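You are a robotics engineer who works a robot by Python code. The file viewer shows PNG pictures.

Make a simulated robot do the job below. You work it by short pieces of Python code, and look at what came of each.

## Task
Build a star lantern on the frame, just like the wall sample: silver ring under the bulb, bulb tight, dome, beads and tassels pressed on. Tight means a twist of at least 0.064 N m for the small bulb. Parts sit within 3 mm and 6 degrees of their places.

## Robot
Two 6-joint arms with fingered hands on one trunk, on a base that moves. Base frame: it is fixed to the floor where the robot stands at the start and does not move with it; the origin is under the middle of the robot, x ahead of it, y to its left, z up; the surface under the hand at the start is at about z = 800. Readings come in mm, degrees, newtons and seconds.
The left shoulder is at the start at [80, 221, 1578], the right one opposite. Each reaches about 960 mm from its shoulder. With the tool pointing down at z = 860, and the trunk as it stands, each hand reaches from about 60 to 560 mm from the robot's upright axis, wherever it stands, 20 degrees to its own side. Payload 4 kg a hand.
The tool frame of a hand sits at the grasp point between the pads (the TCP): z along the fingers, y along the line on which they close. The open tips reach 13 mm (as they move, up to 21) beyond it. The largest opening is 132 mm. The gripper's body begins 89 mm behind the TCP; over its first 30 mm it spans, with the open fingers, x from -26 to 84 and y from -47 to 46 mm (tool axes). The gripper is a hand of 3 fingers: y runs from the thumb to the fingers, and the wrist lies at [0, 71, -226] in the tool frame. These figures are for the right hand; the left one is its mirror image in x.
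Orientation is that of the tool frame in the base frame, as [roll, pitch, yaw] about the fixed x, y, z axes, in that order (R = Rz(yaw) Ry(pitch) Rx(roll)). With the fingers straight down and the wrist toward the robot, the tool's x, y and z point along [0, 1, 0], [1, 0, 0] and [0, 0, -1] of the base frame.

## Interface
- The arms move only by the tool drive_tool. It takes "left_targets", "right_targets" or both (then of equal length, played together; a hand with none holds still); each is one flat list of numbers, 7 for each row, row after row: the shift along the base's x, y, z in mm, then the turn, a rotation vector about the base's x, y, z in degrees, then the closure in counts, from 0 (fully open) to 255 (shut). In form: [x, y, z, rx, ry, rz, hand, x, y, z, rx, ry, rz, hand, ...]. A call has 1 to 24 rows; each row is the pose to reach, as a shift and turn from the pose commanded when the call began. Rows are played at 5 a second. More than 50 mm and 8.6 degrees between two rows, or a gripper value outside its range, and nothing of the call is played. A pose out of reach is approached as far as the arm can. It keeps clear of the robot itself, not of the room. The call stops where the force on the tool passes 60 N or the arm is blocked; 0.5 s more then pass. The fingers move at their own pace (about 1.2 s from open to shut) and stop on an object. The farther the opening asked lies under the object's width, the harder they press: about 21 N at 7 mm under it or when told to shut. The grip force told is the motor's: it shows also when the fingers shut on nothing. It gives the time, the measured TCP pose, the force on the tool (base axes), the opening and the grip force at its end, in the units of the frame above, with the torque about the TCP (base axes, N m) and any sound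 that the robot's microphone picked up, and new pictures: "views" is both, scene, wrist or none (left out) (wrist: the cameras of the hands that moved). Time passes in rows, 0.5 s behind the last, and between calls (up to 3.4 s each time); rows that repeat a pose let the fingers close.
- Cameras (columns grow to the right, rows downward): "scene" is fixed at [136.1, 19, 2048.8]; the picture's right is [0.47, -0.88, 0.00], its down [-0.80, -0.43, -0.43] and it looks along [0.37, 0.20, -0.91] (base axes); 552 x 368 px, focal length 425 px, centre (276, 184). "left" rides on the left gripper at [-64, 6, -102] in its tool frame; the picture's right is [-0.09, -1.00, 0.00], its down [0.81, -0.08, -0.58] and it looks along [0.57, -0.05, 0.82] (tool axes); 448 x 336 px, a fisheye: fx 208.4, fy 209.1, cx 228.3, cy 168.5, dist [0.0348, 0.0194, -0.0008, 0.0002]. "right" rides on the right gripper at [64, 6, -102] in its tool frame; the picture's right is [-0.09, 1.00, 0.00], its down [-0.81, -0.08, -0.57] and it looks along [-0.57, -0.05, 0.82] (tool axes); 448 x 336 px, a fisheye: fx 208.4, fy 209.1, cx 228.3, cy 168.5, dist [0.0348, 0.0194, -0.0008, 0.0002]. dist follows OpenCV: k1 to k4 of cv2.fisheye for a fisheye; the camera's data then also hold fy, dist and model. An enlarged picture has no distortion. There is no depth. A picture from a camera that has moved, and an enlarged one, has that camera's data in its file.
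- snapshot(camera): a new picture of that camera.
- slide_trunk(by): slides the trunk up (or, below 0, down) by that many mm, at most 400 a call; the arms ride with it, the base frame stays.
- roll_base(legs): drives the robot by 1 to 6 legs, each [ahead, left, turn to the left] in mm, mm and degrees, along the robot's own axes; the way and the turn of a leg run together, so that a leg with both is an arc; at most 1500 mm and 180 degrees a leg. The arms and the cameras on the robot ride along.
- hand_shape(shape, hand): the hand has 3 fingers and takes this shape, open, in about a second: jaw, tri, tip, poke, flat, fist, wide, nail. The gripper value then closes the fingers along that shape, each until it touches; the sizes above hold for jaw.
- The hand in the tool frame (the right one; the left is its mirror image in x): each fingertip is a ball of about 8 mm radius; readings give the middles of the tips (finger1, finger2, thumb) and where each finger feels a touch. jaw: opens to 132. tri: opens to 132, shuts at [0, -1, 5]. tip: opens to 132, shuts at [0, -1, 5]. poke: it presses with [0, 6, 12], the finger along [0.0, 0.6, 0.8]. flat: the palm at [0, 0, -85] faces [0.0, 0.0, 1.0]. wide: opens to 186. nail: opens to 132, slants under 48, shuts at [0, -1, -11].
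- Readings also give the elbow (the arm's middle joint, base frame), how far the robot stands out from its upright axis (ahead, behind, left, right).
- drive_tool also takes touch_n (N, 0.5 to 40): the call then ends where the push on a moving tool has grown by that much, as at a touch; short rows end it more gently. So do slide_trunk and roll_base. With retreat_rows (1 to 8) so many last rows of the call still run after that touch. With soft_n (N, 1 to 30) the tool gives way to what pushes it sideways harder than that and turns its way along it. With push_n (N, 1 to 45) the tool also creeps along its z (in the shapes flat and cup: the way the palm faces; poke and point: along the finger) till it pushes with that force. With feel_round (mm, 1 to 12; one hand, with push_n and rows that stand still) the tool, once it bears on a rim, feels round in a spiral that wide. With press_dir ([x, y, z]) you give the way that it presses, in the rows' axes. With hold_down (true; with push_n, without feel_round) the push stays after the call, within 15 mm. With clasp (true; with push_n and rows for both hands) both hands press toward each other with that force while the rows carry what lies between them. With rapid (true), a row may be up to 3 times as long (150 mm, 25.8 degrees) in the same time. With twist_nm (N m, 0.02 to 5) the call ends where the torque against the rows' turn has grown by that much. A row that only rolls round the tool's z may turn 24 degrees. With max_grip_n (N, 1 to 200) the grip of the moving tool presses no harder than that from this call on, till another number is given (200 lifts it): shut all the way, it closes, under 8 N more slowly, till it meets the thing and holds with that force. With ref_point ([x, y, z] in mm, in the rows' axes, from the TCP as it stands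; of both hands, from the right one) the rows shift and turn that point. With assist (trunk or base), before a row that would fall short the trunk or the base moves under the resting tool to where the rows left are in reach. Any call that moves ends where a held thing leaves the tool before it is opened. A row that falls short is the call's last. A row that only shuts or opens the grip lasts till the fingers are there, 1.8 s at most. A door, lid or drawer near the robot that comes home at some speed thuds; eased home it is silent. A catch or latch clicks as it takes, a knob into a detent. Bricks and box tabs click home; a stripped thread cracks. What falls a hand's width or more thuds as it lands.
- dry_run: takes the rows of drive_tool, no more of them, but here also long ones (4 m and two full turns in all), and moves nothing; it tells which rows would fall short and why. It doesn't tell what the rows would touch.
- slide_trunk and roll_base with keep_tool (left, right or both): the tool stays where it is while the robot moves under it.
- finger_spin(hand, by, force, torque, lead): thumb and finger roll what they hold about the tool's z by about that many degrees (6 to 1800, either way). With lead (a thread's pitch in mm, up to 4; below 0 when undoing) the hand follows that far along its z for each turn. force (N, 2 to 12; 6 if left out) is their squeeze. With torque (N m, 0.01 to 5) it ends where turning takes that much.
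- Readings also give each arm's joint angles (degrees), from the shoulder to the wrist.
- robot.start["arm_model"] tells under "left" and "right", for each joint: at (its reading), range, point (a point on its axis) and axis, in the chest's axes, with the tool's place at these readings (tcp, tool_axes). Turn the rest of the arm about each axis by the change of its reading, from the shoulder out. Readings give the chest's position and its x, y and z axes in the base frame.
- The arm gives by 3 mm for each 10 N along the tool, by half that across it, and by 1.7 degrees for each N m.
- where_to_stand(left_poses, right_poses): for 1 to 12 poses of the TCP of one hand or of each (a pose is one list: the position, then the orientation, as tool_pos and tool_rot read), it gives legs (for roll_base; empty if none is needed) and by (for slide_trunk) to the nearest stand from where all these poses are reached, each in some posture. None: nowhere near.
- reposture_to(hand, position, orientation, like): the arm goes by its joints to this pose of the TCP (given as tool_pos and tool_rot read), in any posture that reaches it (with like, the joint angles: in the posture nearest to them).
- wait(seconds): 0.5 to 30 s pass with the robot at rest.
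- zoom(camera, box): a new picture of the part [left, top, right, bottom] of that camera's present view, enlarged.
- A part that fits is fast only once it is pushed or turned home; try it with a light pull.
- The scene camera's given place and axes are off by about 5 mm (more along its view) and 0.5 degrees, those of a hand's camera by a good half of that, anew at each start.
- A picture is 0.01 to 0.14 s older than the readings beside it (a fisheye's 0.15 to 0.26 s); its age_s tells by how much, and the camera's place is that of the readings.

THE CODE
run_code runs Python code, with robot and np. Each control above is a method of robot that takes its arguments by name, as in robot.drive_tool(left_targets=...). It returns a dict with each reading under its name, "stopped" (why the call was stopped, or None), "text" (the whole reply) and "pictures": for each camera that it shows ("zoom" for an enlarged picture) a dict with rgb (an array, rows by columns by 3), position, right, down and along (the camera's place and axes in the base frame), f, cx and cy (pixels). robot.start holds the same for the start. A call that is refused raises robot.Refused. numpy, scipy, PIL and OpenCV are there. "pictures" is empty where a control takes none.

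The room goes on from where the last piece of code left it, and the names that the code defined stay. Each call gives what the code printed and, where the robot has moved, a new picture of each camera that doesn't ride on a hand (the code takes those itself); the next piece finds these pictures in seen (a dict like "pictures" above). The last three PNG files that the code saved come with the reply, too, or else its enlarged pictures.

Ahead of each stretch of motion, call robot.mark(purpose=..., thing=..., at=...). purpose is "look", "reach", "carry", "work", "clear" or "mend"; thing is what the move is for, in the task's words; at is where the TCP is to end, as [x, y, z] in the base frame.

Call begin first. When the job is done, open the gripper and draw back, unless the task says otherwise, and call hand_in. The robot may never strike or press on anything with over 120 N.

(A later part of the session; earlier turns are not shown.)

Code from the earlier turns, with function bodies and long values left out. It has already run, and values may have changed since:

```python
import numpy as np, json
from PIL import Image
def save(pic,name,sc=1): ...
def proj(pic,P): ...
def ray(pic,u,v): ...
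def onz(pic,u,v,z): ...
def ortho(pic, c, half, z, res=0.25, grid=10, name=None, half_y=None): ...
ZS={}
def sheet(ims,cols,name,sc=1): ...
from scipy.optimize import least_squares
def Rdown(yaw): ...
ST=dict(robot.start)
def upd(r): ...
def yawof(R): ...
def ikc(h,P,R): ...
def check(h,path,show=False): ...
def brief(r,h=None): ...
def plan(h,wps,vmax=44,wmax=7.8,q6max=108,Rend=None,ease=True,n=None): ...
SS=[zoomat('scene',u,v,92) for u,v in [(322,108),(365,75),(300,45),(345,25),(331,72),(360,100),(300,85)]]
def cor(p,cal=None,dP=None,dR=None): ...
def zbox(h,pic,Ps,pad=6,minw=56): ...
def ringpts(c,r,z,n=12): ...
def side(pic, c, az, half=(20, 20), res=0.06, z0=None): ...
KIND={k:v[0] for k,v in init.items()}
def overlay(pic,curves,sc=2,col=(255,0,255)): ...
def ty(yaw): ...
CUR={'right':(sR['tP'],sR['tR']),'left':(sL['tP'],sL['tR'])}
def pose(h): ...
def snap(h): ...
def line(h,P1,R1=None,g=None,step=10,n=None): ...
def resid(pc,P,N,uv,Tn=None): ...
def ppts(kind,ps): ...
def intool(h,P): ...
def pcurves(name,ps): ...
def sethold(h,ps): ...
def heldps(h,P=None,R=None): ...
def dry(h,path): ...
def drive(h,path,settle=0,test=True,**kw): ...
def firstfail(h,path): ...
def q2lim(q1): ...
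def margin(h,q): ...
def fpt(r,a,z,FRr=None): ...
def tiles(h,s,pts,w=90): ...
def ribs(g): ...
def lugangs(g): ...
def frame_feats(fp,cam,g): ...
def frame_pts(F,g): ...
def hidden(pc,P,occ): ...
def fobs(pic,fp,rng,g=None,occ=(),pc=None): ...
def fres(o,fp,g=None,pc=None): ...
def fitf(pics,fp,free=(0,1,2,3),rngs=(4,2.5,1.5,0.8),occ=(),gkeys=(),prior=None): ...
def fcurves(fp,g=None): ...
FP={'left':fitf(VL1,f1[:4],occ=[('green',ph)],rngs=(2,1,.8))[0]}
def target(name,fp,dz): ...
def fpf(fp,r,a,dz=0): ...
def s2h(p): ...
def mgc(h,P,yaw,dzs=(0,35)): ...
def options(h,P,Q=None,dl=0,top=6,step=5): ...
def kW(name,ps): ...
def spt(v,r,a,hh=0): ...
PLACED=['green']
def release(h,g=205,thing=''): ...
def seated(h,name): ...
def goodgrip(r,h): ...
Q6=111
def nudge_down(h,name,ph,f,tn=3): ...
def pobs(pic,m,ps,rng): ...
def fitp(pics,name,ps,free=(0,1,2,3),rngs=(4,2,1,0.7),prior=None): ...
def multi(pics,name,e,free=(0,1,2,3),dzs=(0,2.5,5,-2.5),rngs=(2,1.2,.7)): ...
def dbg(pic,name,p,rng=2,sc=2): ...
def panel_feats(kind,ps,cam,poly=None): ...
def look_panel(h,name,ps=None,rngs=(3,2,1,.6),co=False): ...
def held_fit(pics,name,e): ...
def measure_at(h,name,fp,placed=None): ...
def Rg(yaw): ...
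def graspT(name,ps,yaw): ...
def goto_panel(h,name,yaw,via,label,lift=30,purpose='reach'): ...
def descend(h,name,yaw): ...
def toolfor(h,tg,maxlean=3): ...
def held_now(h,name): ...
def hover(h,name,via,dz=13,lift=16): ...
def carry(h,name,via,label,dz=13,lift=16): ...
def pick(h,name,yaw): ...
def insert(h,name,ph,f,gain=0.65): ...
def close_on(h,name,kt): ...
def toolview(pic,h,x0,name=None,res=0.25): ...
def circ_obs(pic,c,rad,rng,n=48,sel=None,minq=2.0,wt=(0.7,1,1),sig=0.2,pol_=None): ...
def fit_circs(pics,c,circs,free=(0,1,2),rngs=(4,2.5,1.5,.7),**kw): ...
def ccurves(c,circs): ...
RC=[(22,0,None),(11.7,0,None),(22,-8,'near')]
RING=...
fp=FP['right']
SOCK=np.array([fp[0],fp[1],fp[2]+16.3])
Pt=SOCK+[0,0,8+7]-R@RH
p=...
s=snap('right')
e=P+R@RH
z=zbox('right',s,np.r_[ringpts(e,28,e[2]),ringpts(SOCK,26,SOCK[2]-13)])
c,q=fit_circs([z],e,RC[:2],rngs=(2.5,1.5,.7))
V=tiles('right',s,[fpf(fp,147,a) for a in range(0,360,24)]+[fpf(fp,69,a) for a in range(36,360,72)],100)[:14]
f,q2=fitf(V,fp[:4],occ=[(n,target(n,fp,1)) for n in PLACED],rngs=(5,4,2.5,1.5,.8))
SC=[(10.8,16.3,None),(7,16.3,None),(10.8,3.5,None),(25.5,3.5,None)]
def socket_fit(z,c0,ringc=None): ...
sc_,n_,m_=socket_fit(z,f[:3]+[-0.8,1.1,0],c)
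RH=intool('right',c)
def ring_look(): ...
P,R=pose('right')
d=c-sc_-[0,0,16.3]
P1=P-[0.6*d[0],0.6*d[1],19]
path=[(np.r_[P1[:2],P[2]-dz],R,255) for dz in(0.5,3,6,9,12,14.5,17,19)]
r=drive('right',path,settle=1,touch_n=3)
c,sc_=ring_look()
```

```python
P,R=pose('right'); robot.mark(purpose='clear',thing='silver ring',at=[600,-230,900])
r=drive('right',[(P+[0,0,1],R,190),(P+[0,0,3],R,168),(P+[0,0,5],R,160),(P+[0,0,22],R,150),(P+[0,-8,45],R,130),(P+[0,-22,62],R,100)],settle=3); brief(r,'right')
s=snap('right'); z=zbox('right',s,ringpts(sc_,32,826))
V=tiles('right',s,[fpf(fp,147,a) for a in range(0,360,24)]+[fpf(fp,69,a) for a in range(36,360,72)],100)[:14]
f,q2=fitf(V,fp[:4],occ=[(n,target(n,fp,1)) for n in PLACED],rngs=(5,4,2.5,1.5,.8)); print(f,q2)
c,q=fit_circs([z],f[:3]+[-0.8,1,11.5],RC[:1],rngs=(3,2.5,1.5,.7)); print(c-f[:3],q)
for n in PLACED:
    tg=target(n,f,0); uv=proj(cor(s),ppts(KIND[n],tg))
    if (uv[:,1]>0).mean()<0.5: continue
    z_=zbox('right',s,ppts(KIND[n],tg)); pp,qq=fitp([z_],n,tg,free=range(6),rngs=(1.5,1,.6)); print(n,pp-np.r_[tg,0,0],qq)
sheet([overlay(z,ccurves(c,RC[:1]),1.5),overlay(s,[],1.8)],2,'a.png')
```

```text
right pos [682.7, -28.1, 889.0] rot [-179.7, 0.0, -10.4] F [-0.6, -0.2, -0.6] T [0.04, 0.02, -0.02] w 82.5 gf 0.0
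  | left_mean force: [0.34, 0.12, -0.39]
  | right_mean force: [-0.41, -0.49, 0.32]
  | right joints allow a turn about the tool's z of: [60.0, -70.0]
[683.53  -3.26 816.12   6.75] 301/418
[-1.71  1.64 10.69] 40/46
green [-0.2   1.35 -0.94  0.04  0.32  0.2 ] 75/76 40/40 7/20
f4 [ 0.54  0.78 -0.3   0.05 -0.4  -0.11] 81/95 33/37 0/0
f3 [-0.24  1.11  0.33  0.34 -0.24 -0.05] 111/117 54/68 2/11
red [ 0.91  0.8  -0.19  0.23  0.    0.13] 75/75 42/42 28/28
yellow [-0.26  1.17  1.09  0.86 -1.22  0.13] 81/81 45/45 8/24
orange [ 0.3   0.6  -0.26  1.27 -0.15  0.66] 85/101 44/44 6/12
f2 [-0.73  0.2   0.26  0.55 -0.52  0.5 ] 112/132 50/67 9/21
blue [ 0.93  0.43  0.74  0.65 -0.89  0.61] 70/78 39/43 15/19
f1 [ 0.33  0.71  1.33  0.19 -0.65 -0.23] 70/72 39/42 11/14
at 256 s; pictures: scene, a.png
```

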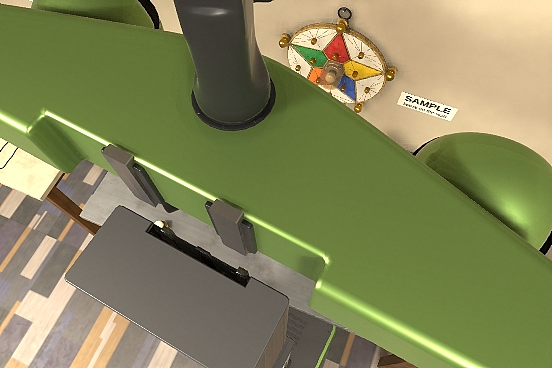

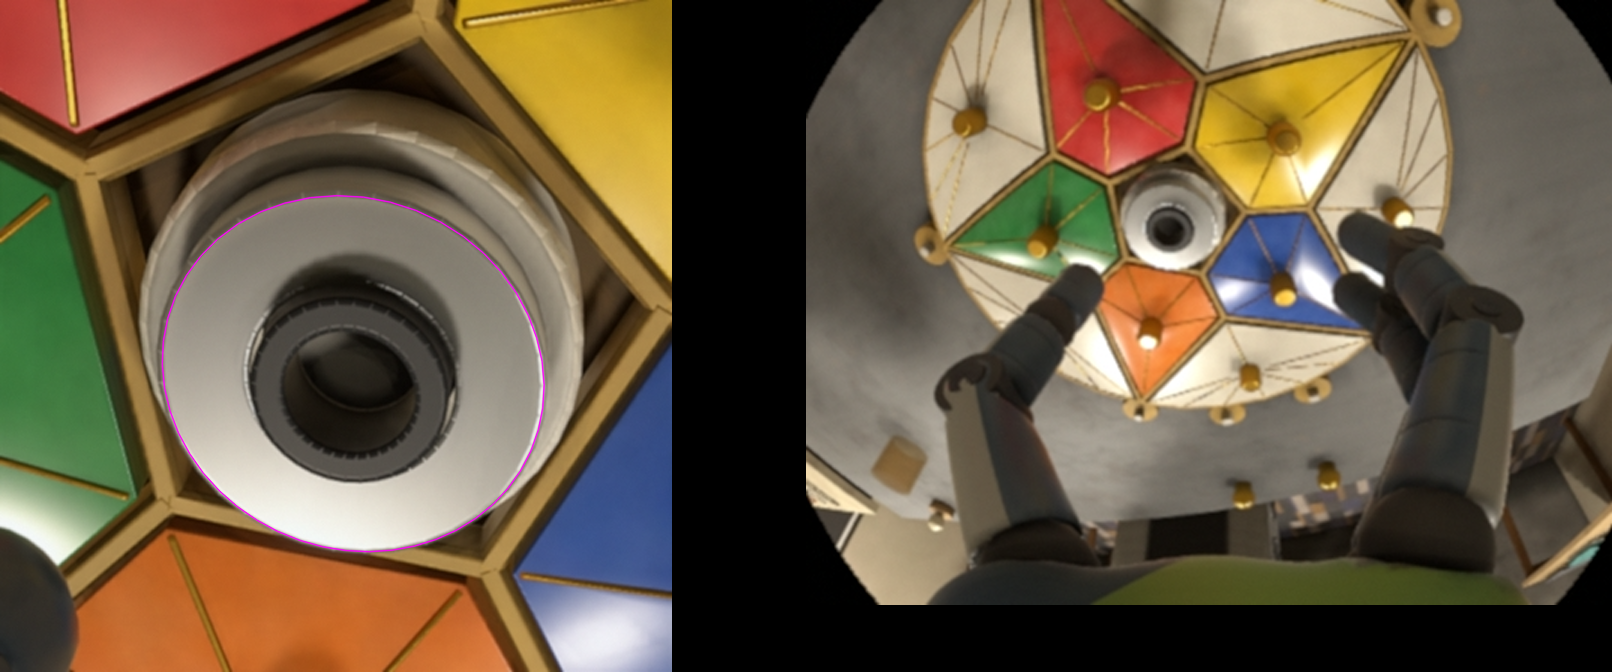

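```python
FP['right']=np.array([682.0,-2.0,816.8,6.8]); FP['left']=np.array([682.0,-4.6,819.0,6.75])
def yr(h,P,mg_=4):
    ok=[(y,mgc(h,P,y)) for y in np.arange(-180,180,5)]; qs=sorted([(round(q[6]),int(y)) for y,(m,q) in ok if m>=mg_])
    out=[]
    for q,y in qs:
        if out and abs((y-out[-1][1][1]+180)%360-180)<=5: out[-1][1]=(q,y)
        else: out.append([(q,y),(q,y)])
    return ' '.join('yaw %d..%d (q7 %d..%d)'%(a[1],b[1],a[0],b[0]) for a,b in out) or '-'
c0=list(ST['chest position']); fp=FP['left']
things={'dome':(498,446,850),'sock':(682,-3,865),'b1':(414,277,825),'b2':(389,33,825),'b3':(401,-57,825),'b4':(758,394,825),'b5':(819,743,825),'tas1':(455,268,818),'tas2':(849,377,818)}
for a in(0,72,144,216,288,168,192): things['P%d'%a]=fpf(fp,163,a,18)
for zc_ in(1583,1480):
    ST['chest position']=[c0[0],c0[1],zc_]; print('chest',zc_)
    for k,P in things.items(): print('  ',k,'L:',yr('left',P),'| R:',yr('right',P))
ST['chest position']=c0
```

```text
chest 1583
   dome L: yaw -15..70 (q7 -88..-33) | R: yaw -25..-75 (q7 -159..-85) yaw 45..-5 (q7 82..155)
   sock L: yaw -130..-35 (q7 -163..-55) yaw 115..-150 (q7 52..157) | R: yaw -85..155 (q7 -166..-45) yaw 45..-70 (q7 48..163)
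   b1 L: yaw -125..20 (q7 -95..-8) yaw 50..-170 (q7 9..91) | R: yaw -20..-165 (q7 -158..-20) yaw 145..0 (q7 19..156)
   b2 L: yaw -165..-20 (q7 -160..-21) yaw 35..-180 (q7 22..164) | R: yaw -45..-45 (q7 -90..-90) yaw -110..175 (q7 -49..-9) yaw 140..5 (q7 11..89)
   b3 L: yaw -165..-40 (q7 -161..-32) yaw 55..-180 (q7 33..164) | R: yaw -130..-125 (q7 -38..-38) yaw -140..-135 (q7 -37..-37) yaw -145..75 (q7 -36..12)
   b4 L: yaw -80..-95 (q7 -165..161) | R: -
   b5 L: - | R: -
   tas1 L: yaw -120..25 (q7 -121..-13) yaw 65..-150 (q7 12..118) | R: yaw -25..175 (q7 -161..-9) yaw 150..-10 (q7 10..163)
   tas2 L: yaw -80..-25 (q7 -156..-77) yaw -155..-100 (q7 75..152) | R: -
   P0 L: - | R: yaw -90..-160 (q7 -158..-68) yaw 0..-70 (q7 68..157)
   P72 L: yaw -110..-130 (q7 -157..160) | R: yaw -65..135 (q7 -165..-9) yaw 105..-50 (q7 12..163)
   P144 L: yaw -140..-5 (q7 -163..-30) yaw 70..-155 (q7 30..163) | R: yaw -60..175 (q7 -159..-36) yaw 80..-45 (q7 36..160)
   P216 L: yaw -150..-100 (q7 -164..-84) yaw 145..-165 (q7 81..159) | R: yaw -115..125 (q7 -142..-35) yaw 35..5 (q7 32..53)
   P288 L: - | R: yaw -110..-95 (q7 -162..166)
   P168 L: yaw -145..10 (q7 -159..-12) yaw 45..-165 (q7 15..158) | R: yaw -70..160 (q7 -160..-32) yaw 70..-60 (q7 33..165)
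   P192 L: yaw -150..-45 (q7 -164..-46) yaw 90..-165 (q7 46..163) | R: yaw -95..140 (q7 -146..-32) yaw 50..25 (q7 31..48) yaw -75..-75 (q7 144..144)
chest 1480
   dome L: yaw -5..35 (q7 -91..-64) | R: yaw -25..-150 (q7 -166..-39) yaw 120..-5 (q7 37..163)
   sock L: yaw -125..-25 (q7 -161..-63) yaw 110..-150 (q7 64..163) | R: yaw -90..-175 (q7 -162..-79) yaw 20..-70 (q7 77..167)
   b1 L: yaw -80..-45 (q7 -70..-51) yaw 110..150 (q7 50..71) | R: yaw -20..-120 (q7 -164..-65) yaw 95..0 (q7 68..162)
   b2 L: yaw -165..-65 (q7 -165..-65) yaw 80..175 (q7 67..160) | R: yaw -110..-120 (q7 -57..-52) yaw 80..45 (q7 51..70)
   b3 L: yaw -165..-60 (q7 -167..-61) yaw 70..175 (q7 58..161) | R: -
   b4 L: yaw -75..25 (q7 -161..-63) yaw 160..-95 (q7 62..166) | R: yaw -50..-90 (q7 -163..-101) yaw 10..-30 (q7 98..159)
   b5 L: yaw -40..15 (q7 -160..-87) yaw -120..-60 (q7 84..165) | R: -
   tas1 L: yaw -95..-30 (q7 -98..-54) yaw 120..-175 (q7 54..97) | R: yaw -25..-125 (q7 -167..-65) yaw 90..-5 (q7 66..159)
   tas2 L: yaw -80..45 (q7 -165..-39) yaw 140..-100 (q7 42..162) | R: -
   P0 L: yaw -115..-60 (q7 -161..-88) yaw 165..-135 (q7 83..164) | R: yaw -90..155 (q7 -165..-50) yaw 45..-70 (q7 49..164)
   P72 L: yaw -110..-10 (q7 -163..-65) yaw 130..-130 (q7 66..165) | R: yaw -70..-170 (q7 -162..-64) yaw 50..-45 (q7 67..160)
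   P144 L: yaw -135..-45 (q7 -160..-71) yaw 110..-160 (q7 71..159) | R: yaw -60..-155 (q7 -164..-67) yaw 50..-45 (q7 67..165)
   P216 L: yaw -145..-20 (q7 -162..-36) yaw 65..-165 (q7 34..166) | R: yaw -120..160 (q7 -143..-68)
   P288 L: - | R: yaw -110..150 (q7 -167..-67) yaw 5..-90 (q7 68..162)
   P168 L: yaw -145..-45 (q7 -164..-66) yaw 100..-165 (q7 69..164) | R: yaw -70..-165 (q7 -166..-64) yaw 35..-55 (q7 65..157)
   P192 L: yaw -145..-40 (q7 -161..-58) yaw 85..-170 (q7 58..161) | R: yaw -95..175 (q7 -155..-63) yaw -80..-80 (q7 166..166)
at 256 s; pictures: none, as the robot has not moved
```

```python
robot.mark(purpose='clear',thing='silver ring',at=[640,-290,910])
p=plan('right',[(640,-290,910,-25,100)],q6max=Q6); print(check('right',p)); r=drive('right',p); brief(r,'right')
# bulb from the scene picture
zb_=ZS['bulb']; print(proj(zb_,[352,545,810]))
sheet([ortho(zb_,(352,545),35,820,res=0.12),ortho(zb_,(345,535),35,845,res=0.12)],2,'a.png')
sl=snap('left'); print(proj(cor(sl),[342,557,840]), proj(cor(sl),[498,446,840]))
zs_=SS[4]; save(zs_,'b.png',2)
```

```text
n=8 margin=15.6 maxdq=6.8 maxtilt=0
right pos [639.5, -290.5, 912.7] rot [-179.7, 0.2, -24.9] F [0.4, -0.4, 0.6] T [0.02, -0.05, 0.0] w 83.1 gf 0.1
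  | right joints allow a turn about the tool's z of: [90.0, -30.0]
[274.55 183.93]
[ 354.65 -105.99] [ 119.9 -145.8]
at 258 s; pictures: scene, a.png, b.png
```

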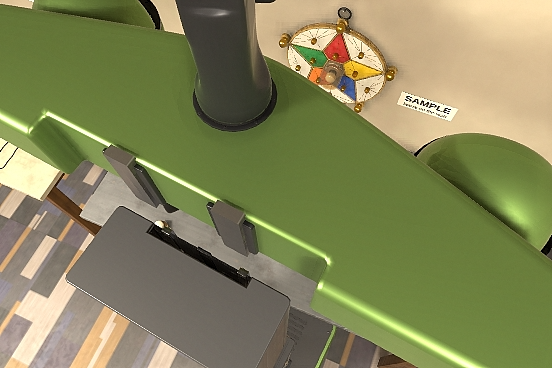

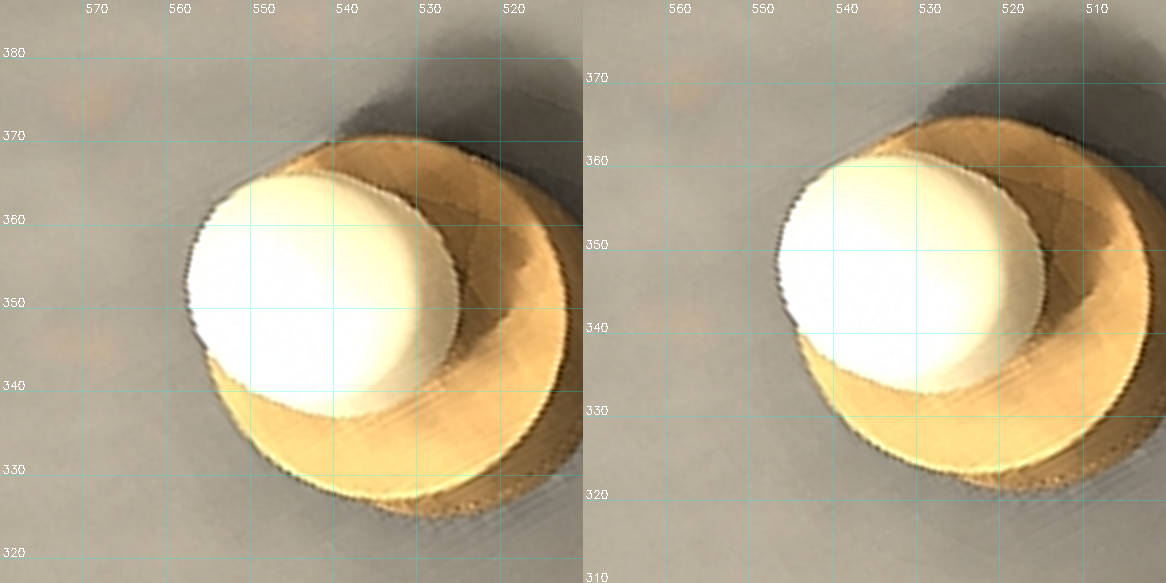

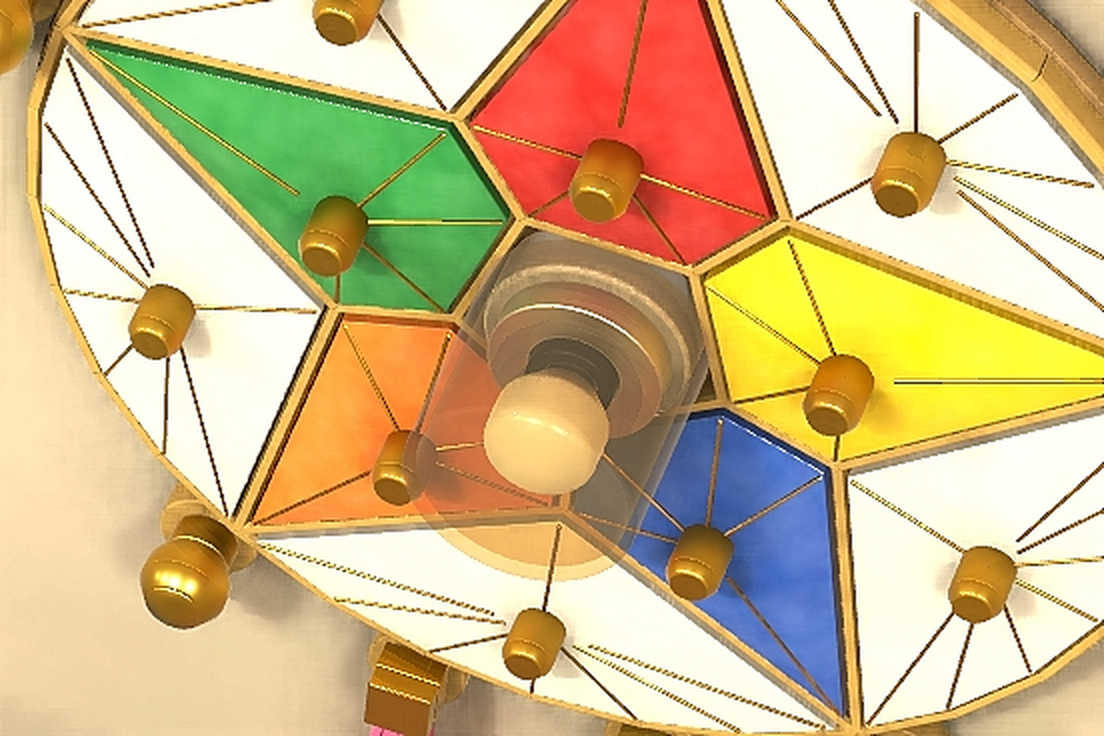

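```python
BULB=np.array([339,547,838.])
robot.mark(purpose='reach',thing='bulb',at=[339,547,842])
p=plan('left',[(420,640,915,68,165),(339,549,890,75,150)],q6max=Q6); print(check('left',p),dry('left',p))
r=drive('left',p,settle=3); brief(r,'left')
s=snap('left'); zB1=zbox('left',s,np.r_[ringpts(BULB,26,805),ringpts(BULB,18,850)])
HC=[(22,0,None),(22,-14,'near')]
c,q=fit_circs([zB1],[339,547,818],HC[:1],rngs=(5,4,2.5,1.5,.7)); print(c,q,CUR['left'][0])
sheet([overlay(zB1,ccurves(c,HC),1.5),side(zB1,[c[0],c[1],830],0,half=(30,35),res=0.105)],2,'a.png')
```

```text
n=7 margin=17.4 maxdq=4.9 maxtilt=0 (True, 'every row is in reach')
left pos [338.3, 551.9, 888.5] rot [179.9, 0.0, 75.0] F [-0.3, -0.3, 0.3] T [0.01, -0.03, 0.02] w 53.7 gf 0.0
  | left_mean force: [-0.55, -0.21, 0.0]
  | right_mean force: [0.0, 0.2, 0.11]
  | left joints allow a turn about the tool's z of: [60.0, -70.0]
[339.28 547.49 818.54] 41/45 [338.2  551.31 890.78]
at 260 s; pictures: scene, a.png
```

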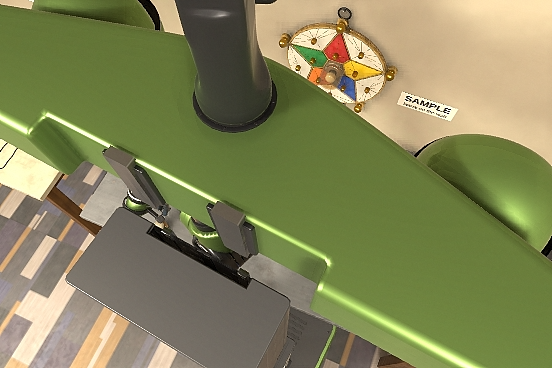

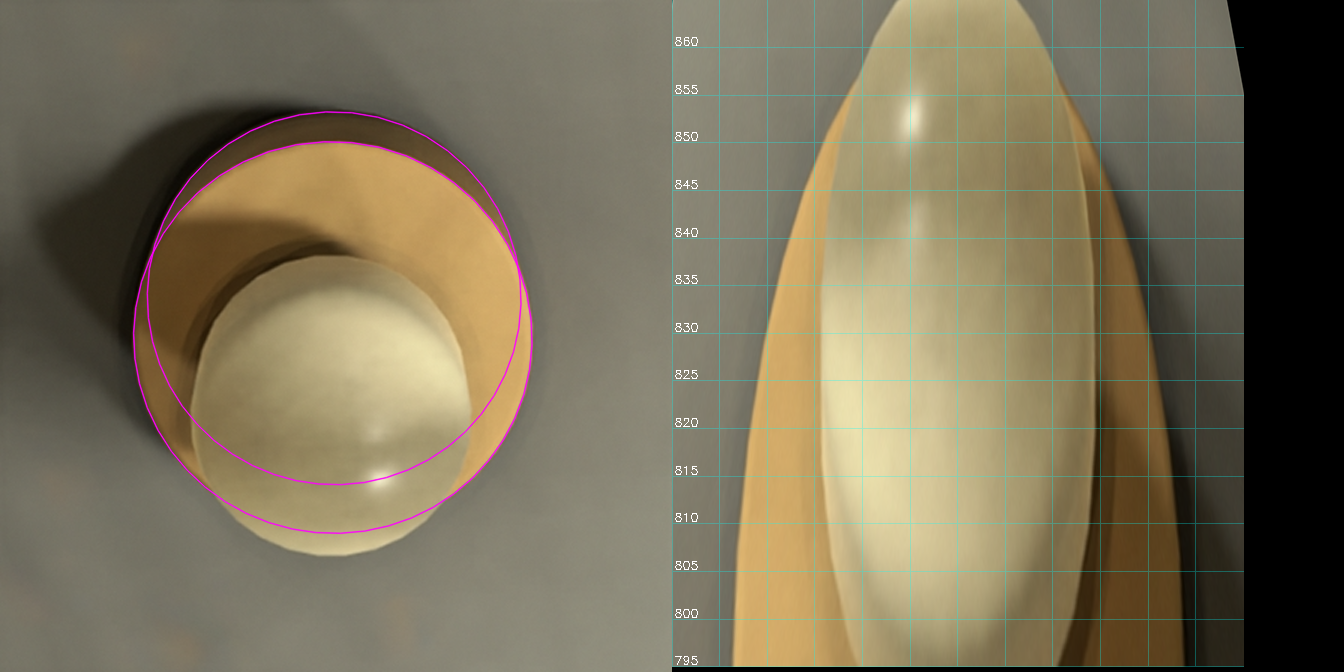

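```python
HOL=c.copy()
sr=snap('right'); uv=proj(cor(sr),HOL); print(uv, proj(cor(sr),[498,446,830]))
ims=[]
for Q in (HOL+[0,0,15],np.array([498,446,830.])):
    uv=proj(cor(sr),Q)
    if 5<uv[0]<443 and 5<uv[1]<331:
        zq=zbox('right',sr,[Q],minw=40); ims.append(side(zq,Q,0,half=(45,45),res=0.15))
pc=cor(zB1)
for u,v in((330,255),(330,556),(191,415),(471,415)):
    o,d=ray(pc,u/1.5,v/1.5); print(u,v,[ (z_,np.round(np.linalg.norm((o+d*(z_-o[2])/d[2])[:2]-HOL[:2]),1)) for z_ in(825,830,835,840,845,850)])
if ims: sheet(ims,2,'a.png')
```

```text
[ 80.1  297.22] [ 52.57 277.19]
330 255 [(825, np.float64(12.4)), (830, np.float64(13.8)), (835, np.float64(15.3)), (840, np.float64(16.7)), (845, np.float64(18.2)), (850, np.float64(19.6))]
330 556 [(825, np.float64(21.8)), (830, np.float64(19.3)), (835, np.float64(16.8)), (840, np.float64(14.3)), (845, np.float64(11.8)), (850, np.float64(9.4))]
191 415 [(825, np.float64(16.2)), (830, np.float64(15.2)), (835, np.float64(14.4)), (840, np.float64(13.9)), (845, np.float64(13.6)), (850, np.float64(13.7))]
471 415 [(825, np.float64(15.8)), (830, np.float64(15.0)), (835, np.float64(14.3)), (840, np.float64(14.0)), (845, np.float64(13.9)), (850, np.float64(14.1))]
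at 260 s; pictures: a.png
```

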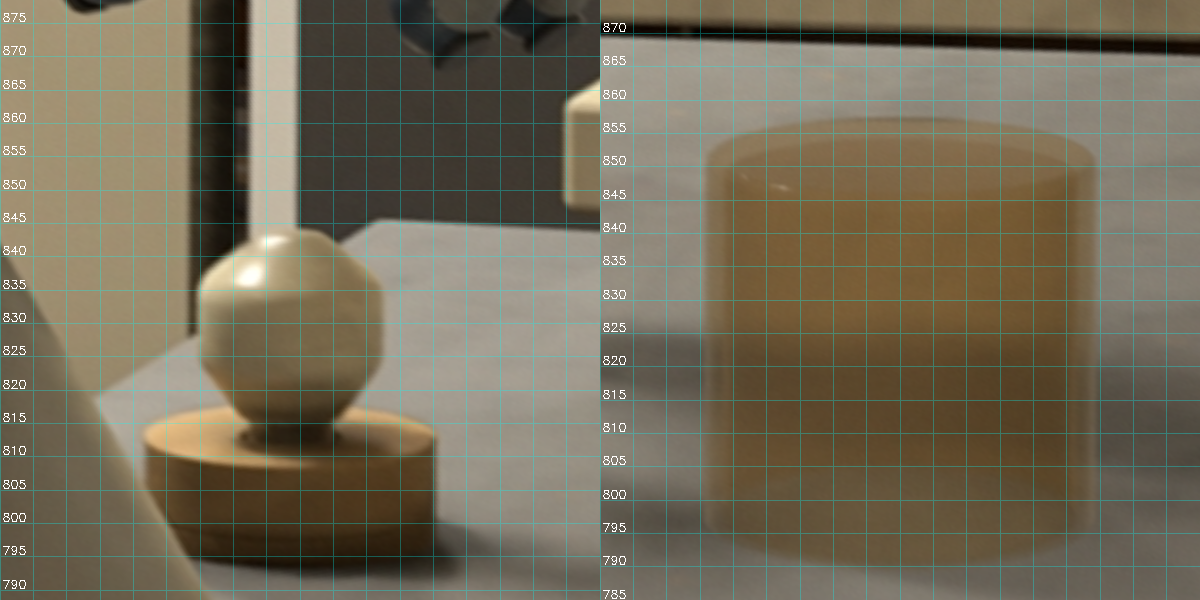

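```python
T=HOL+[0,0,17+4.8]-1.4*ty(75)
r=drive('left',line('left',T,Rdown(75),g=172,step=11),settle=3,touch_n=3); brief(r,'left')
s=snap('left'); zB2=zbox('left',s,np.r_[ringpts(HOL,27,805),ringpts(HOL,28,845)])
c,q=fit_circs([zB2],HOL,[(22,0,'near'),(22,-15,'near')],rngs=(3,2,1.5,.7),free=(0,1)); print(c,q,intool('left',c))
BC=[(14,12,'near'),(14,22,'far')]
cb,q=fit_circs([zB2],c,BC,rngs=(3,2,1.5,.7),free=(0,1)); print(cb,q,intool('left',cb))
sheet([overlay(zB2,ccurves(c,[(22,0,0),(22,-15,0)])+ccurves(cb,BC),1.5)],1,'a.png')
```

```text
left pos [338.1, 545.4, 838.8] rot [-179.7, -0.2, 75.1] F [0.3, 0.3, -0.1] T [-0.05, -0.02, -0.02] w 42.4 gf 0.0
  | left_mean force: [-0.06, 0.24, -0.25]
  | right_mean force: [0.03, -0.2, 0.12]
  | left joints allow a turn about the tool's z of: [50.0, -150.0]
[337.72 546.15 818.54] 35/36 [ 0.39 -0.22 21.4 ]
[337.67 545.9  818.54] 37/48 [ 0.13 -0.2  21.4 ]
at 263 s; pictures: scene, a.png
```

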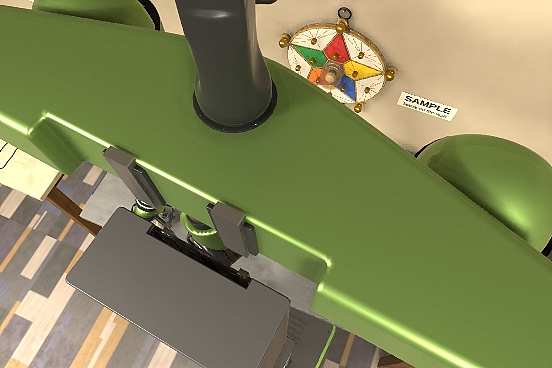

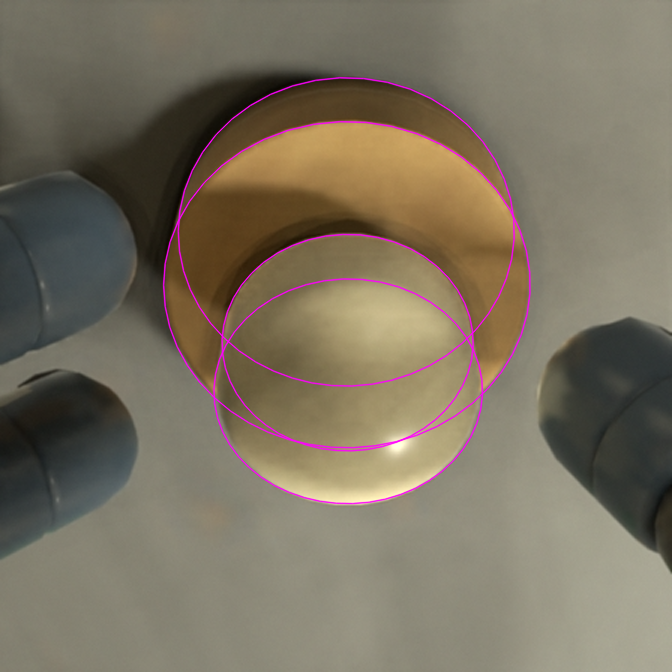

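```python
P,R=pose('left'); P1=P+R@np.array([0.1,-1.5,0])
r=drive('left',[(P1,R,172)]+[(P1,R,255)]*4,max_grip_n=8); brief(r,'left'); print(r['left_fingertips'])
robot.mark(purpose='carry',thing='bulb',at=[682,-4,860])
r=drive('left',line('left',P1+[0,0,32],step=6.5),settle=3); brief(r,'left')
s=snap('left'); P,R=pose('left'); e=P+R@np.array([0,1.5,21.4]); zB3=zbox('left',s,np.r_[ringpts(e,24,e[2]-20),ringpts(e,24,e[2]+27)])
cb,q=fit_circs([zB3],e,BC,rngs=(3,2,1.5,.7),free=(0,1)); print(cb,q,intool('left',cb))
sheet([overlay(zB3,ccurves(cb,BC+[(6.5,-12,0)]),1.5),side(zB3,cb,0,half=(25,40),res=0.12)],2,'a.png')
```

```text
left pos [336.0, 544.9, 838.4] rot [-179.7, -0.2, 75.1] F [0.3, -0.2, -0.4] T [0.01, -0.03, -0.01] w 19.9 gf 7.8
  | left_mean force: [0.04, 0.21, -0.02]
  | left_touch: [[-7.7, 13.2, 6.5], [8.7, 13.2, 5.6], [0.0, -11.1, 4.9]]
  | right_mean force: [0.0, 0.04, -0.09]
  | left joints allow a turn about the tool's z of: [50.0, -150.0]
[[-11.8, 17.4, 4.2], [11.5, 17.5, 4.4], [-0.2, -18.0, 3.0]]
left pos [336.9, 546.1, 869.6] rot [-179.7, -0.2, 75.1] F [0.0, 1.0, 0.3] T [0.04, -0.01, 0.02] w 19.8 gf 7.9
  | left_mean force: [-0.12, 0.03, -0.09]
  | left_touch: [[-8.1, 11.8, 6.4], [8.8, 13.3, 5.7], [0.4, -11.2, 4.9]]
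  | right_mean force: [-0.07, -0.05, 0.13]
  | left joints allow a turn about the tool's z of: [50.0, -90.0]
[339.29 545.01 849.17] 26/39 [ 0.79  2.92 21.4 ]
at 266 s; pictures: scene, a.png
```

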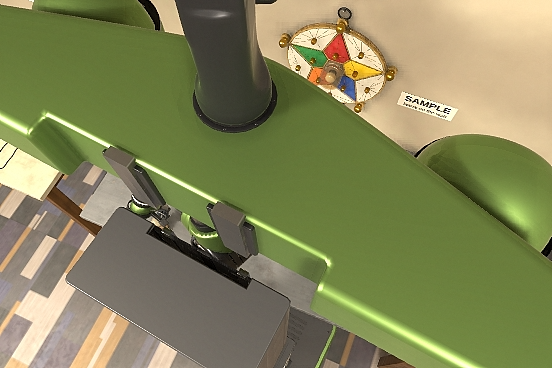

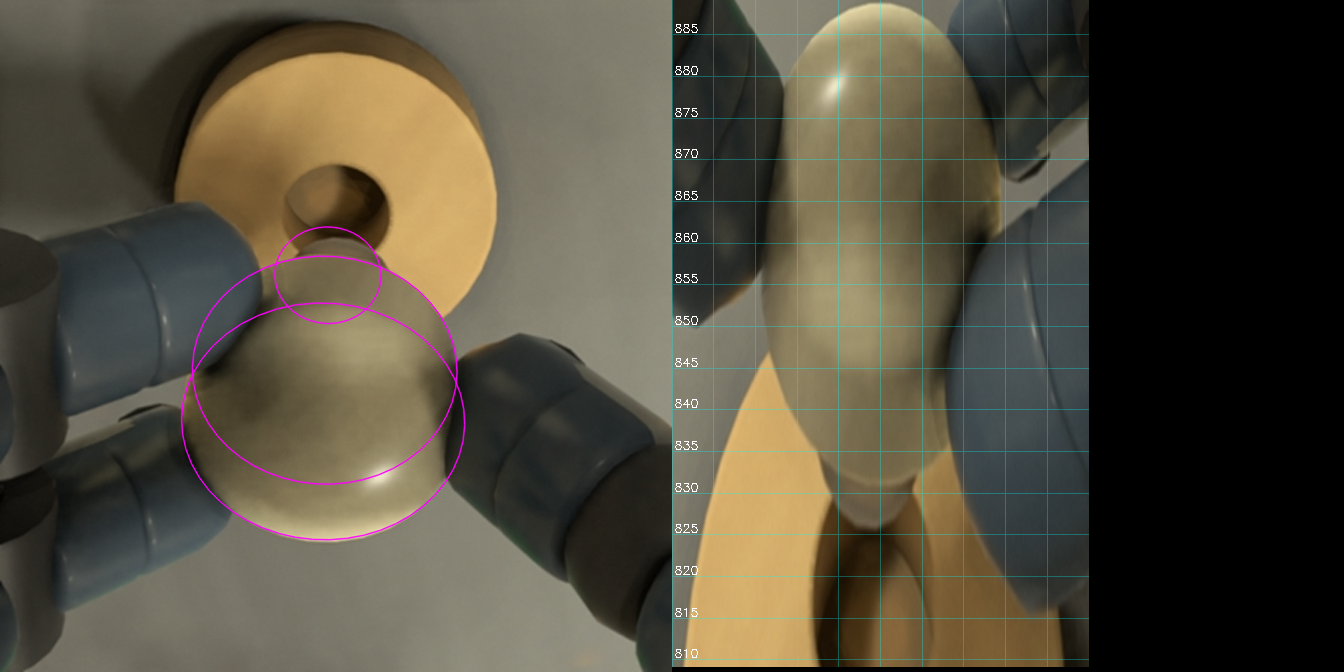

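```python
import inspect
print(ST['text'])
print(yr('left',[682,-4.6,880]), yr('left',[682,-4.6,860]))
```

```text
t: 0.0
left_tool_pos: [304.4, 721.1, 1044.1]
left_tool_rot: [-179.9, 0.1, 89.9]
left_wrist_force: [0.3, 0.0, -0.2]
left_ft_torque: [-0.05, -0.02, -0.01]
left_grip_width: 131.7
left_grasp_force: 0.1
left_shape: jaw
left_fingertips: [[-12.2, 73.6, 4.4], [11.4, 73.9, 5.0], [0.4, -75.0, 4.4]]
left_joint angles: [59.7, 32.4, 0.0, 62.4, -36.9, -112.7, -68.8]
left_elbow: [197.5, 422.2, 1283.2]
right_tool_pos: [566.3, 42.8, 1003.6]
right_tool_rot: [-179.9, 0.2, 90.0]
right_wrist_force: [0.1, -0.4, 1.0]
right_ft_torque: [0.01, -0.01, 0.02]
right_grip_width: 132.0
right_grasp_force: 0.1
right_shape: jaw
right_fingertips: [[12.3, 73.3, 4.9], [-12.6, 74.6, 5.2], [0.3, -75.0, 3.9]]
right_joint angles: [-25.3, 42.7, 0.0, 37.0, 17.7, -115.7, 27.8]
right_elbow: [335.8, -101.7, 1329.4]
trunk travel left (down, up): [-830.0, 10.0]
robot x, y, heading: [-0.9, -2.9, 0.2]
stands out: [702.0, 290.0, 773.0, 313.0]
chest position: [3.8, 2.5, 1577.4]
chest axes: [[1.0, 0.0, -0.0027], [0.0, 1.0, -0.0021], [0.0027, 0.0021, 1.0]]
yaw -130..-20 (q7 -164..-45) yaw 105..-150 (q7 47..158) yaw -130..-40 (q7 -163..-58) yaw 120..-150 (q7 55..157)
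at 266 s; pictures: none, as the robot has not moved
```

```python
print(ST['left_joint angles'], ST['left_grip_width'])
yawS=-60
R=Rdown(yawS); T=np.array([682.0,-4.6,884])-R@np.array([0.8,2.0,0])
wps=[(345,548,895,74,255),(440,540,928,58,255),(600,480,935,28,255),(690,370,935,0,255),(700,150,928,-40,255),(T[0]+2,T[1]+18,902,-58,255),(T[0],T[1],T[2],yawS,255)]
path=plan('left',wps,vmax=38,q6max=Q6)
print(check('left',path,show=True)); print(dry('left',path))
```

```text
[71.8, -29.5, 0.0, 101.5, -41.3, -78.3, -75.5] 19.8
[343.02 547.83 891.95] yaw 74 tilt 0 g 255 [ 68.9  -29.87   0.   105.43 -40.47 -82.4  -76.38]
[373.77 546.53 912.8 ] yaw 69 tilt 0 g 255 [ 59.28 -29.95   0.   109.13 -39.52 -88.23 -75.11]
[409.88 543.4  923.42] yaw 63 tilt 0 g 255 [ 48.96 -28.72   0.   110.3  -38.81 -92.69 -73.49]
[447.04 538.98 928.57] yaw 57 tilt 0 g 255 [ 39.79 -26.54   0.   109.91 -38.39 -95.75 -72.57]
[483.89 530.96 931.11] yaw 50 tilt 0 g 255 [ 31.6  -23.93   0.   108.7  -38.11 -98.01 -72.01]
[519.83 519.39 932.98] yaw 44 tilt 0 g 255 [ 24.27 -21.1    0.   107.09 -37.98 -99.66 -71.93]
[554.7  504.85 934.27] yaw 38 tilt 0 g 255 [  17.71  -18.12    0.    105.12  -38.03 -100.55  -72.47]
[588.18 487.31 934.94] yaw 31 tilt 0 g 255 [  11.73  -15.14    0.    102.87  -38.27 -100.54  -73.72]
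[619.44 466.1  935.  ] yaw 23 tilt 0 g 255 [  6.09 -12.3    0.   100.47 -38.59 -99.76 -75.47]
[647.78 441.1  935.  ] yaw 16 tilt 0 g 255 [  0.72  -9.47   0.    97.93 -38.82 -99.02 -76.86]
[672.17 412.27 935.  ] yaw 9 tilt 0 g 255 [ -4.55  -6.88   0.    95.46 -39.03 -98.05 -78.27]
[688.44 378.64 935.  ] yaw 2 tilt 0 g 255 [-10.15  -5.15   0.    93.74 -39.24 -96.81 -79.81]
[692.58 342.39 934.84] yaw -6 tilt 0 g 255 [-16.09  -4.7    0.    93.26 -39.39 -95.63 -81.19]
[695.31 304.68 934.21] yaw -13 tilt 0 g 255 [-21.98  -3.8    0.    92.24 -39.5  -94.48 -82.35]
[697.33 266.93 933.2 ] yaw -20 tilt 0 g 255 [-27.48  -2.4    0.    90.59 -39.58 -93.28 -83.4 ]
[698.76 229.17 931.85] yaw -27 tilt 0 g 255 [-32.56  -0.52   0.    88.33 -39.66 -91.93 -84.38]
[699.65 191.4  930.2 ] yaw -33 tilt 0 g 255 [-37.19   1.79   0.    85.46 -39.73 -90.38 -85.31]
[700.   153.64 928.21] yaw -39 tilt 0 g 255 [-41.39   4.51   0.    81.93 -39.81 -88.61 -86.13]
[698.37 116.   925.16] yaw -45 tilt 0 g 255 [-45.32   7.49   0.    77.75 -39.9  -86.64 -86.56]
[694.12  78.81 919.86] yaw -50 tilt 0 g 255 [-49.04  10.71   0.    72.7  -40.04 -84.36 -86.39]
[688.91  42.31 911.55] yaw -55 tilt 0 g 255 [-52.44  14.45   0.    66.19 -40.33 -81.41 -85.55]
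[684.56   8.09 896.92] yaw -59 tilt 0 g 255 [-55.27  19.18   0.    56.79 -40.99 -77.06 -83.4 ]
[683.33  -2.91 884.  ] yaw -60 tilt 0 g 255 [-56.11  21.77   0.    50.53 -41.65 -74.06 -81.16]
n=23 margin=-11.1 maxdq=10.3 maxtilt=0
(False, "left hand would fall short: row 3, 4, 5, 6, 7, 8, 9, 10, 11, 12, 13, 14, 15, 16, 17, 18, 19, 20, 21, 22, 23 (row 3: the arm would meet the robot's body; short by 40.0 mm and 6.0 degrees; another posture of the arm reaches the last pose; with assist the robot looks for a place from which the rows are in reach)")
at 266 s; pictures: scene
```

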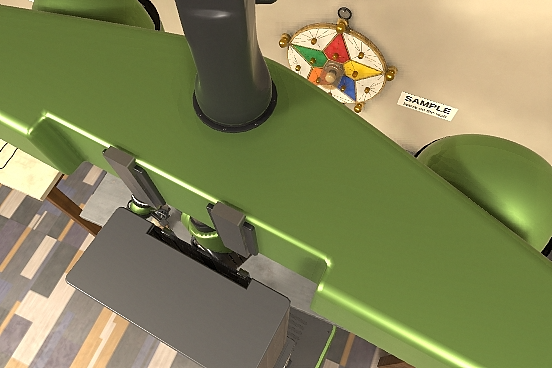

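```python
for wps in [
 [(352,560,893,73,255),(440,590,925,56,255),(580,545,935,30,255),(690,380,935,0,255),(700,150,928,-40,255),(T[0]+2,T[1]+18,902,-58,255),(T[0],T[1],T[2],yawS,255)],
 [(352,566,890,73,255),(440,615,918,58,255),(590,570,930,30,255),(695,380,935,0,255),(700,150,928,-40,255),(T[0]+2,T[1]+18,902,-58,255),(T[0],T[1],T[2],yawS,255)],
 [(350,572,888,73,255),(440,640,915,58,255),(600,590,930,30,255),(700,380,935,0,255),(700,150,928,-40,255),(T[0]+2,T[1]+18,902,-58,255),(T[0],T[1],T[2],yawS,255)]]:
    path=plan('left',wps,vmax=42,q6max=Q6)
    print([np.round(ikc('left',P,R)[:2]).tolist() for P,R,g in path[:10]]); print(len(path),dry('left',path))
```

```text
[[68.0, -28.0], [62.0, -26.0], [55.0, -23.0], [47.0, -21.0], [39.0, -19.0], [31.0, -16.0], [24.0, -14.0], [17.0, -12.0], [10.0, -10.0], [3.0, -8.0]]
22 (True, 'every row is in reach')
[[69.0, -28.0], [64.0, -24.0], [59.0, -21.0], [52.0, -18.0], [45.0, -16.0], [37.0, -14.0], [31.0, -12.0], [24.0, -10.0], [17.0, -9.0], [10.0, -8.0]]
23 (True, 'every row is in reach')
[[70.0, -27.0], [67.0, -23.0], [63.0, -19.0], [58.0, -15.0], [51.0, -14.0], [44.0, -12.0], [37.0, -10.0], [31.0, -8.0], [24.0, -7.0], [17.0, -7.0]]
24 (True, 'every row is in reach')
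at 266 s; pictures: scene
```

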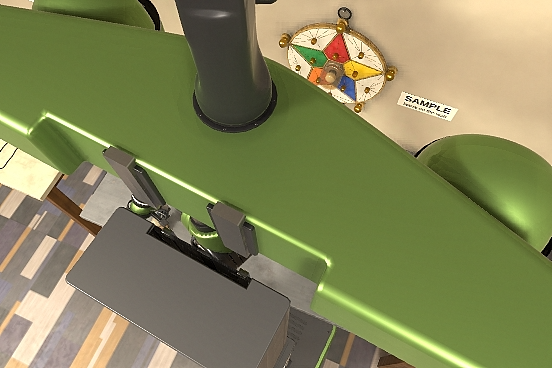

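```python
wps=[(352,564,893,73,255),(440,605,925,57,255),(586,560,935,30,255),(693,380,935,0,255),(700,150,928,-40,255),(T[0]+2,T[1]+18,902,-58,255),(T[0],T[1],T[2],yawS,255)]
path=plan('left',wps,vmax=40,q6max=Q6)
robot.mark(purpose='carry',thing='bulb',at=[682,-4.6,856])
r=drive('left',path,settle=2); brief(r,'left')
s=snap('left'); z=zbox('left',s,[[682,-4.6,819],[682,-4.6,885],[660,-4.6,822],[704,-4.6,822],[682,-30,822],[682,20,822]])
Image.fromarray(s['rgb'].astype(np.uint8)).resize((896,672)).save('a.png'); Image.fromarray(z['rgb'].astype(np.uint8)).save('b.png'); print(z['rgb'].shape)
```

```text
left pos [683.8, -0.6, 884.6] rot [-179.9, 0.5, -60.0] F [0.3, 0.2, 0.5] T [-0.03, -0.01, -0.02] w 19.4 gf 8.0
  | left_mean force: [-0.08, -0.55, -0.82]
  | left_touch: [[-7.3, 11.5, 4.4], [7.8, 12.8, 5.0], [-0.7, -11.8, 4.2]]
  | right_mean force: [-0.01, -0.03, -0.01]
  | left joints allow a turn about the tool's z of: [70.0, -50.0]
(448, 448, 3)
at 272 s; pictures: scene, a.png, b.png
```

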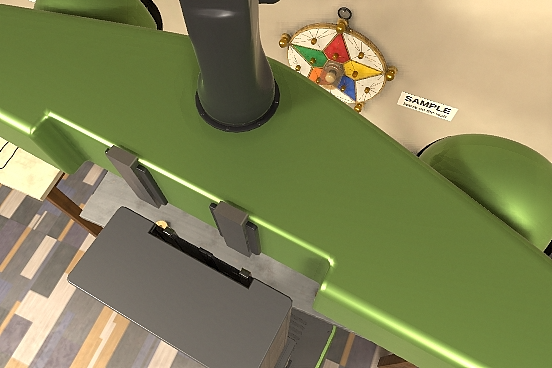

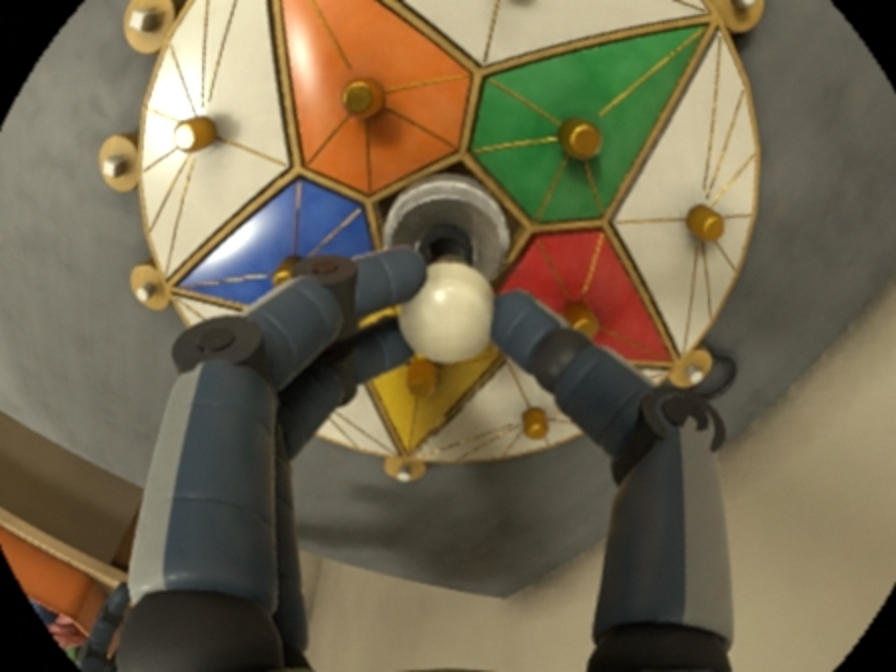

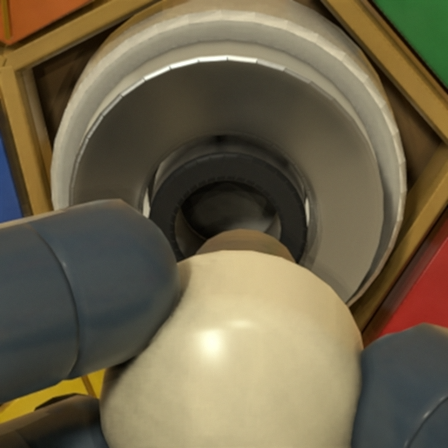

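```python
s=snap('left'); V=[s]+tiles('left',s,[fpf(FP['left'],r_,a_) for r_,a_ in [(0,0),(60,36),(60,108),(60,180),(60,252),(60,324),(150,0),(150,72),(150,144),(150,216),(150,288),(150,180),(140,108),(140,36)]])
res=fitf(V,FP['left'],occ=[(n,target(n,FP['left'],1)) for n in PLACED]); print(res)
zs=zbox('left',s,[[682,-4.6,835]],minw=56)
print(pose('left')[0])
fp=res[0] if isinstance(res,tuple) else res
c,n_,m_=socket_fit(z,[fp[0],fp[1],fp[2]]); print('socket',c,n_,m_)
c2,q=fit_circs([zs],[c[0],c[1],fp[2]+16.3],[(10.8,0,'near'),(7,0,'near')],free=(0,1),rngs=(1.5,.8)); print(c2,q)
P,R=pose('left')
cb,q=fit_circs([z],P+R@np.array([0.8,2.9,21.4]),BC,free=(0,1),rngs=(2,1.2,.7)); print('bulb',cb,q,intool('left',cb))
im=overlay(zs,ccurves(np.r_[c[:2],fp[2]+16.3],[(10.8,0,0),(7,0,0)])+ccurves(cb,BC),sc=2)
Image.fromarray(im).save('a.png'); Image.fromarray(zs['rgb'].astype(np.uint8)).resize((896,896),Image.BICUBIC).save('b.png')
```

```text
(array([681.68,  -5.78, 817.85,   6.82]), '289/370')
[684.45  -2.14 884.03]
socket [683.1   -6.23 817.85] [11, 18] 0.1214109848613227
[682.23  -5.77 834.15] 31/35
bulb [683.17  -4.02 862.62] 19/21 [ 1.19  2.09 21.4 ]
at 272 s; pictures: a.png, b.png
```

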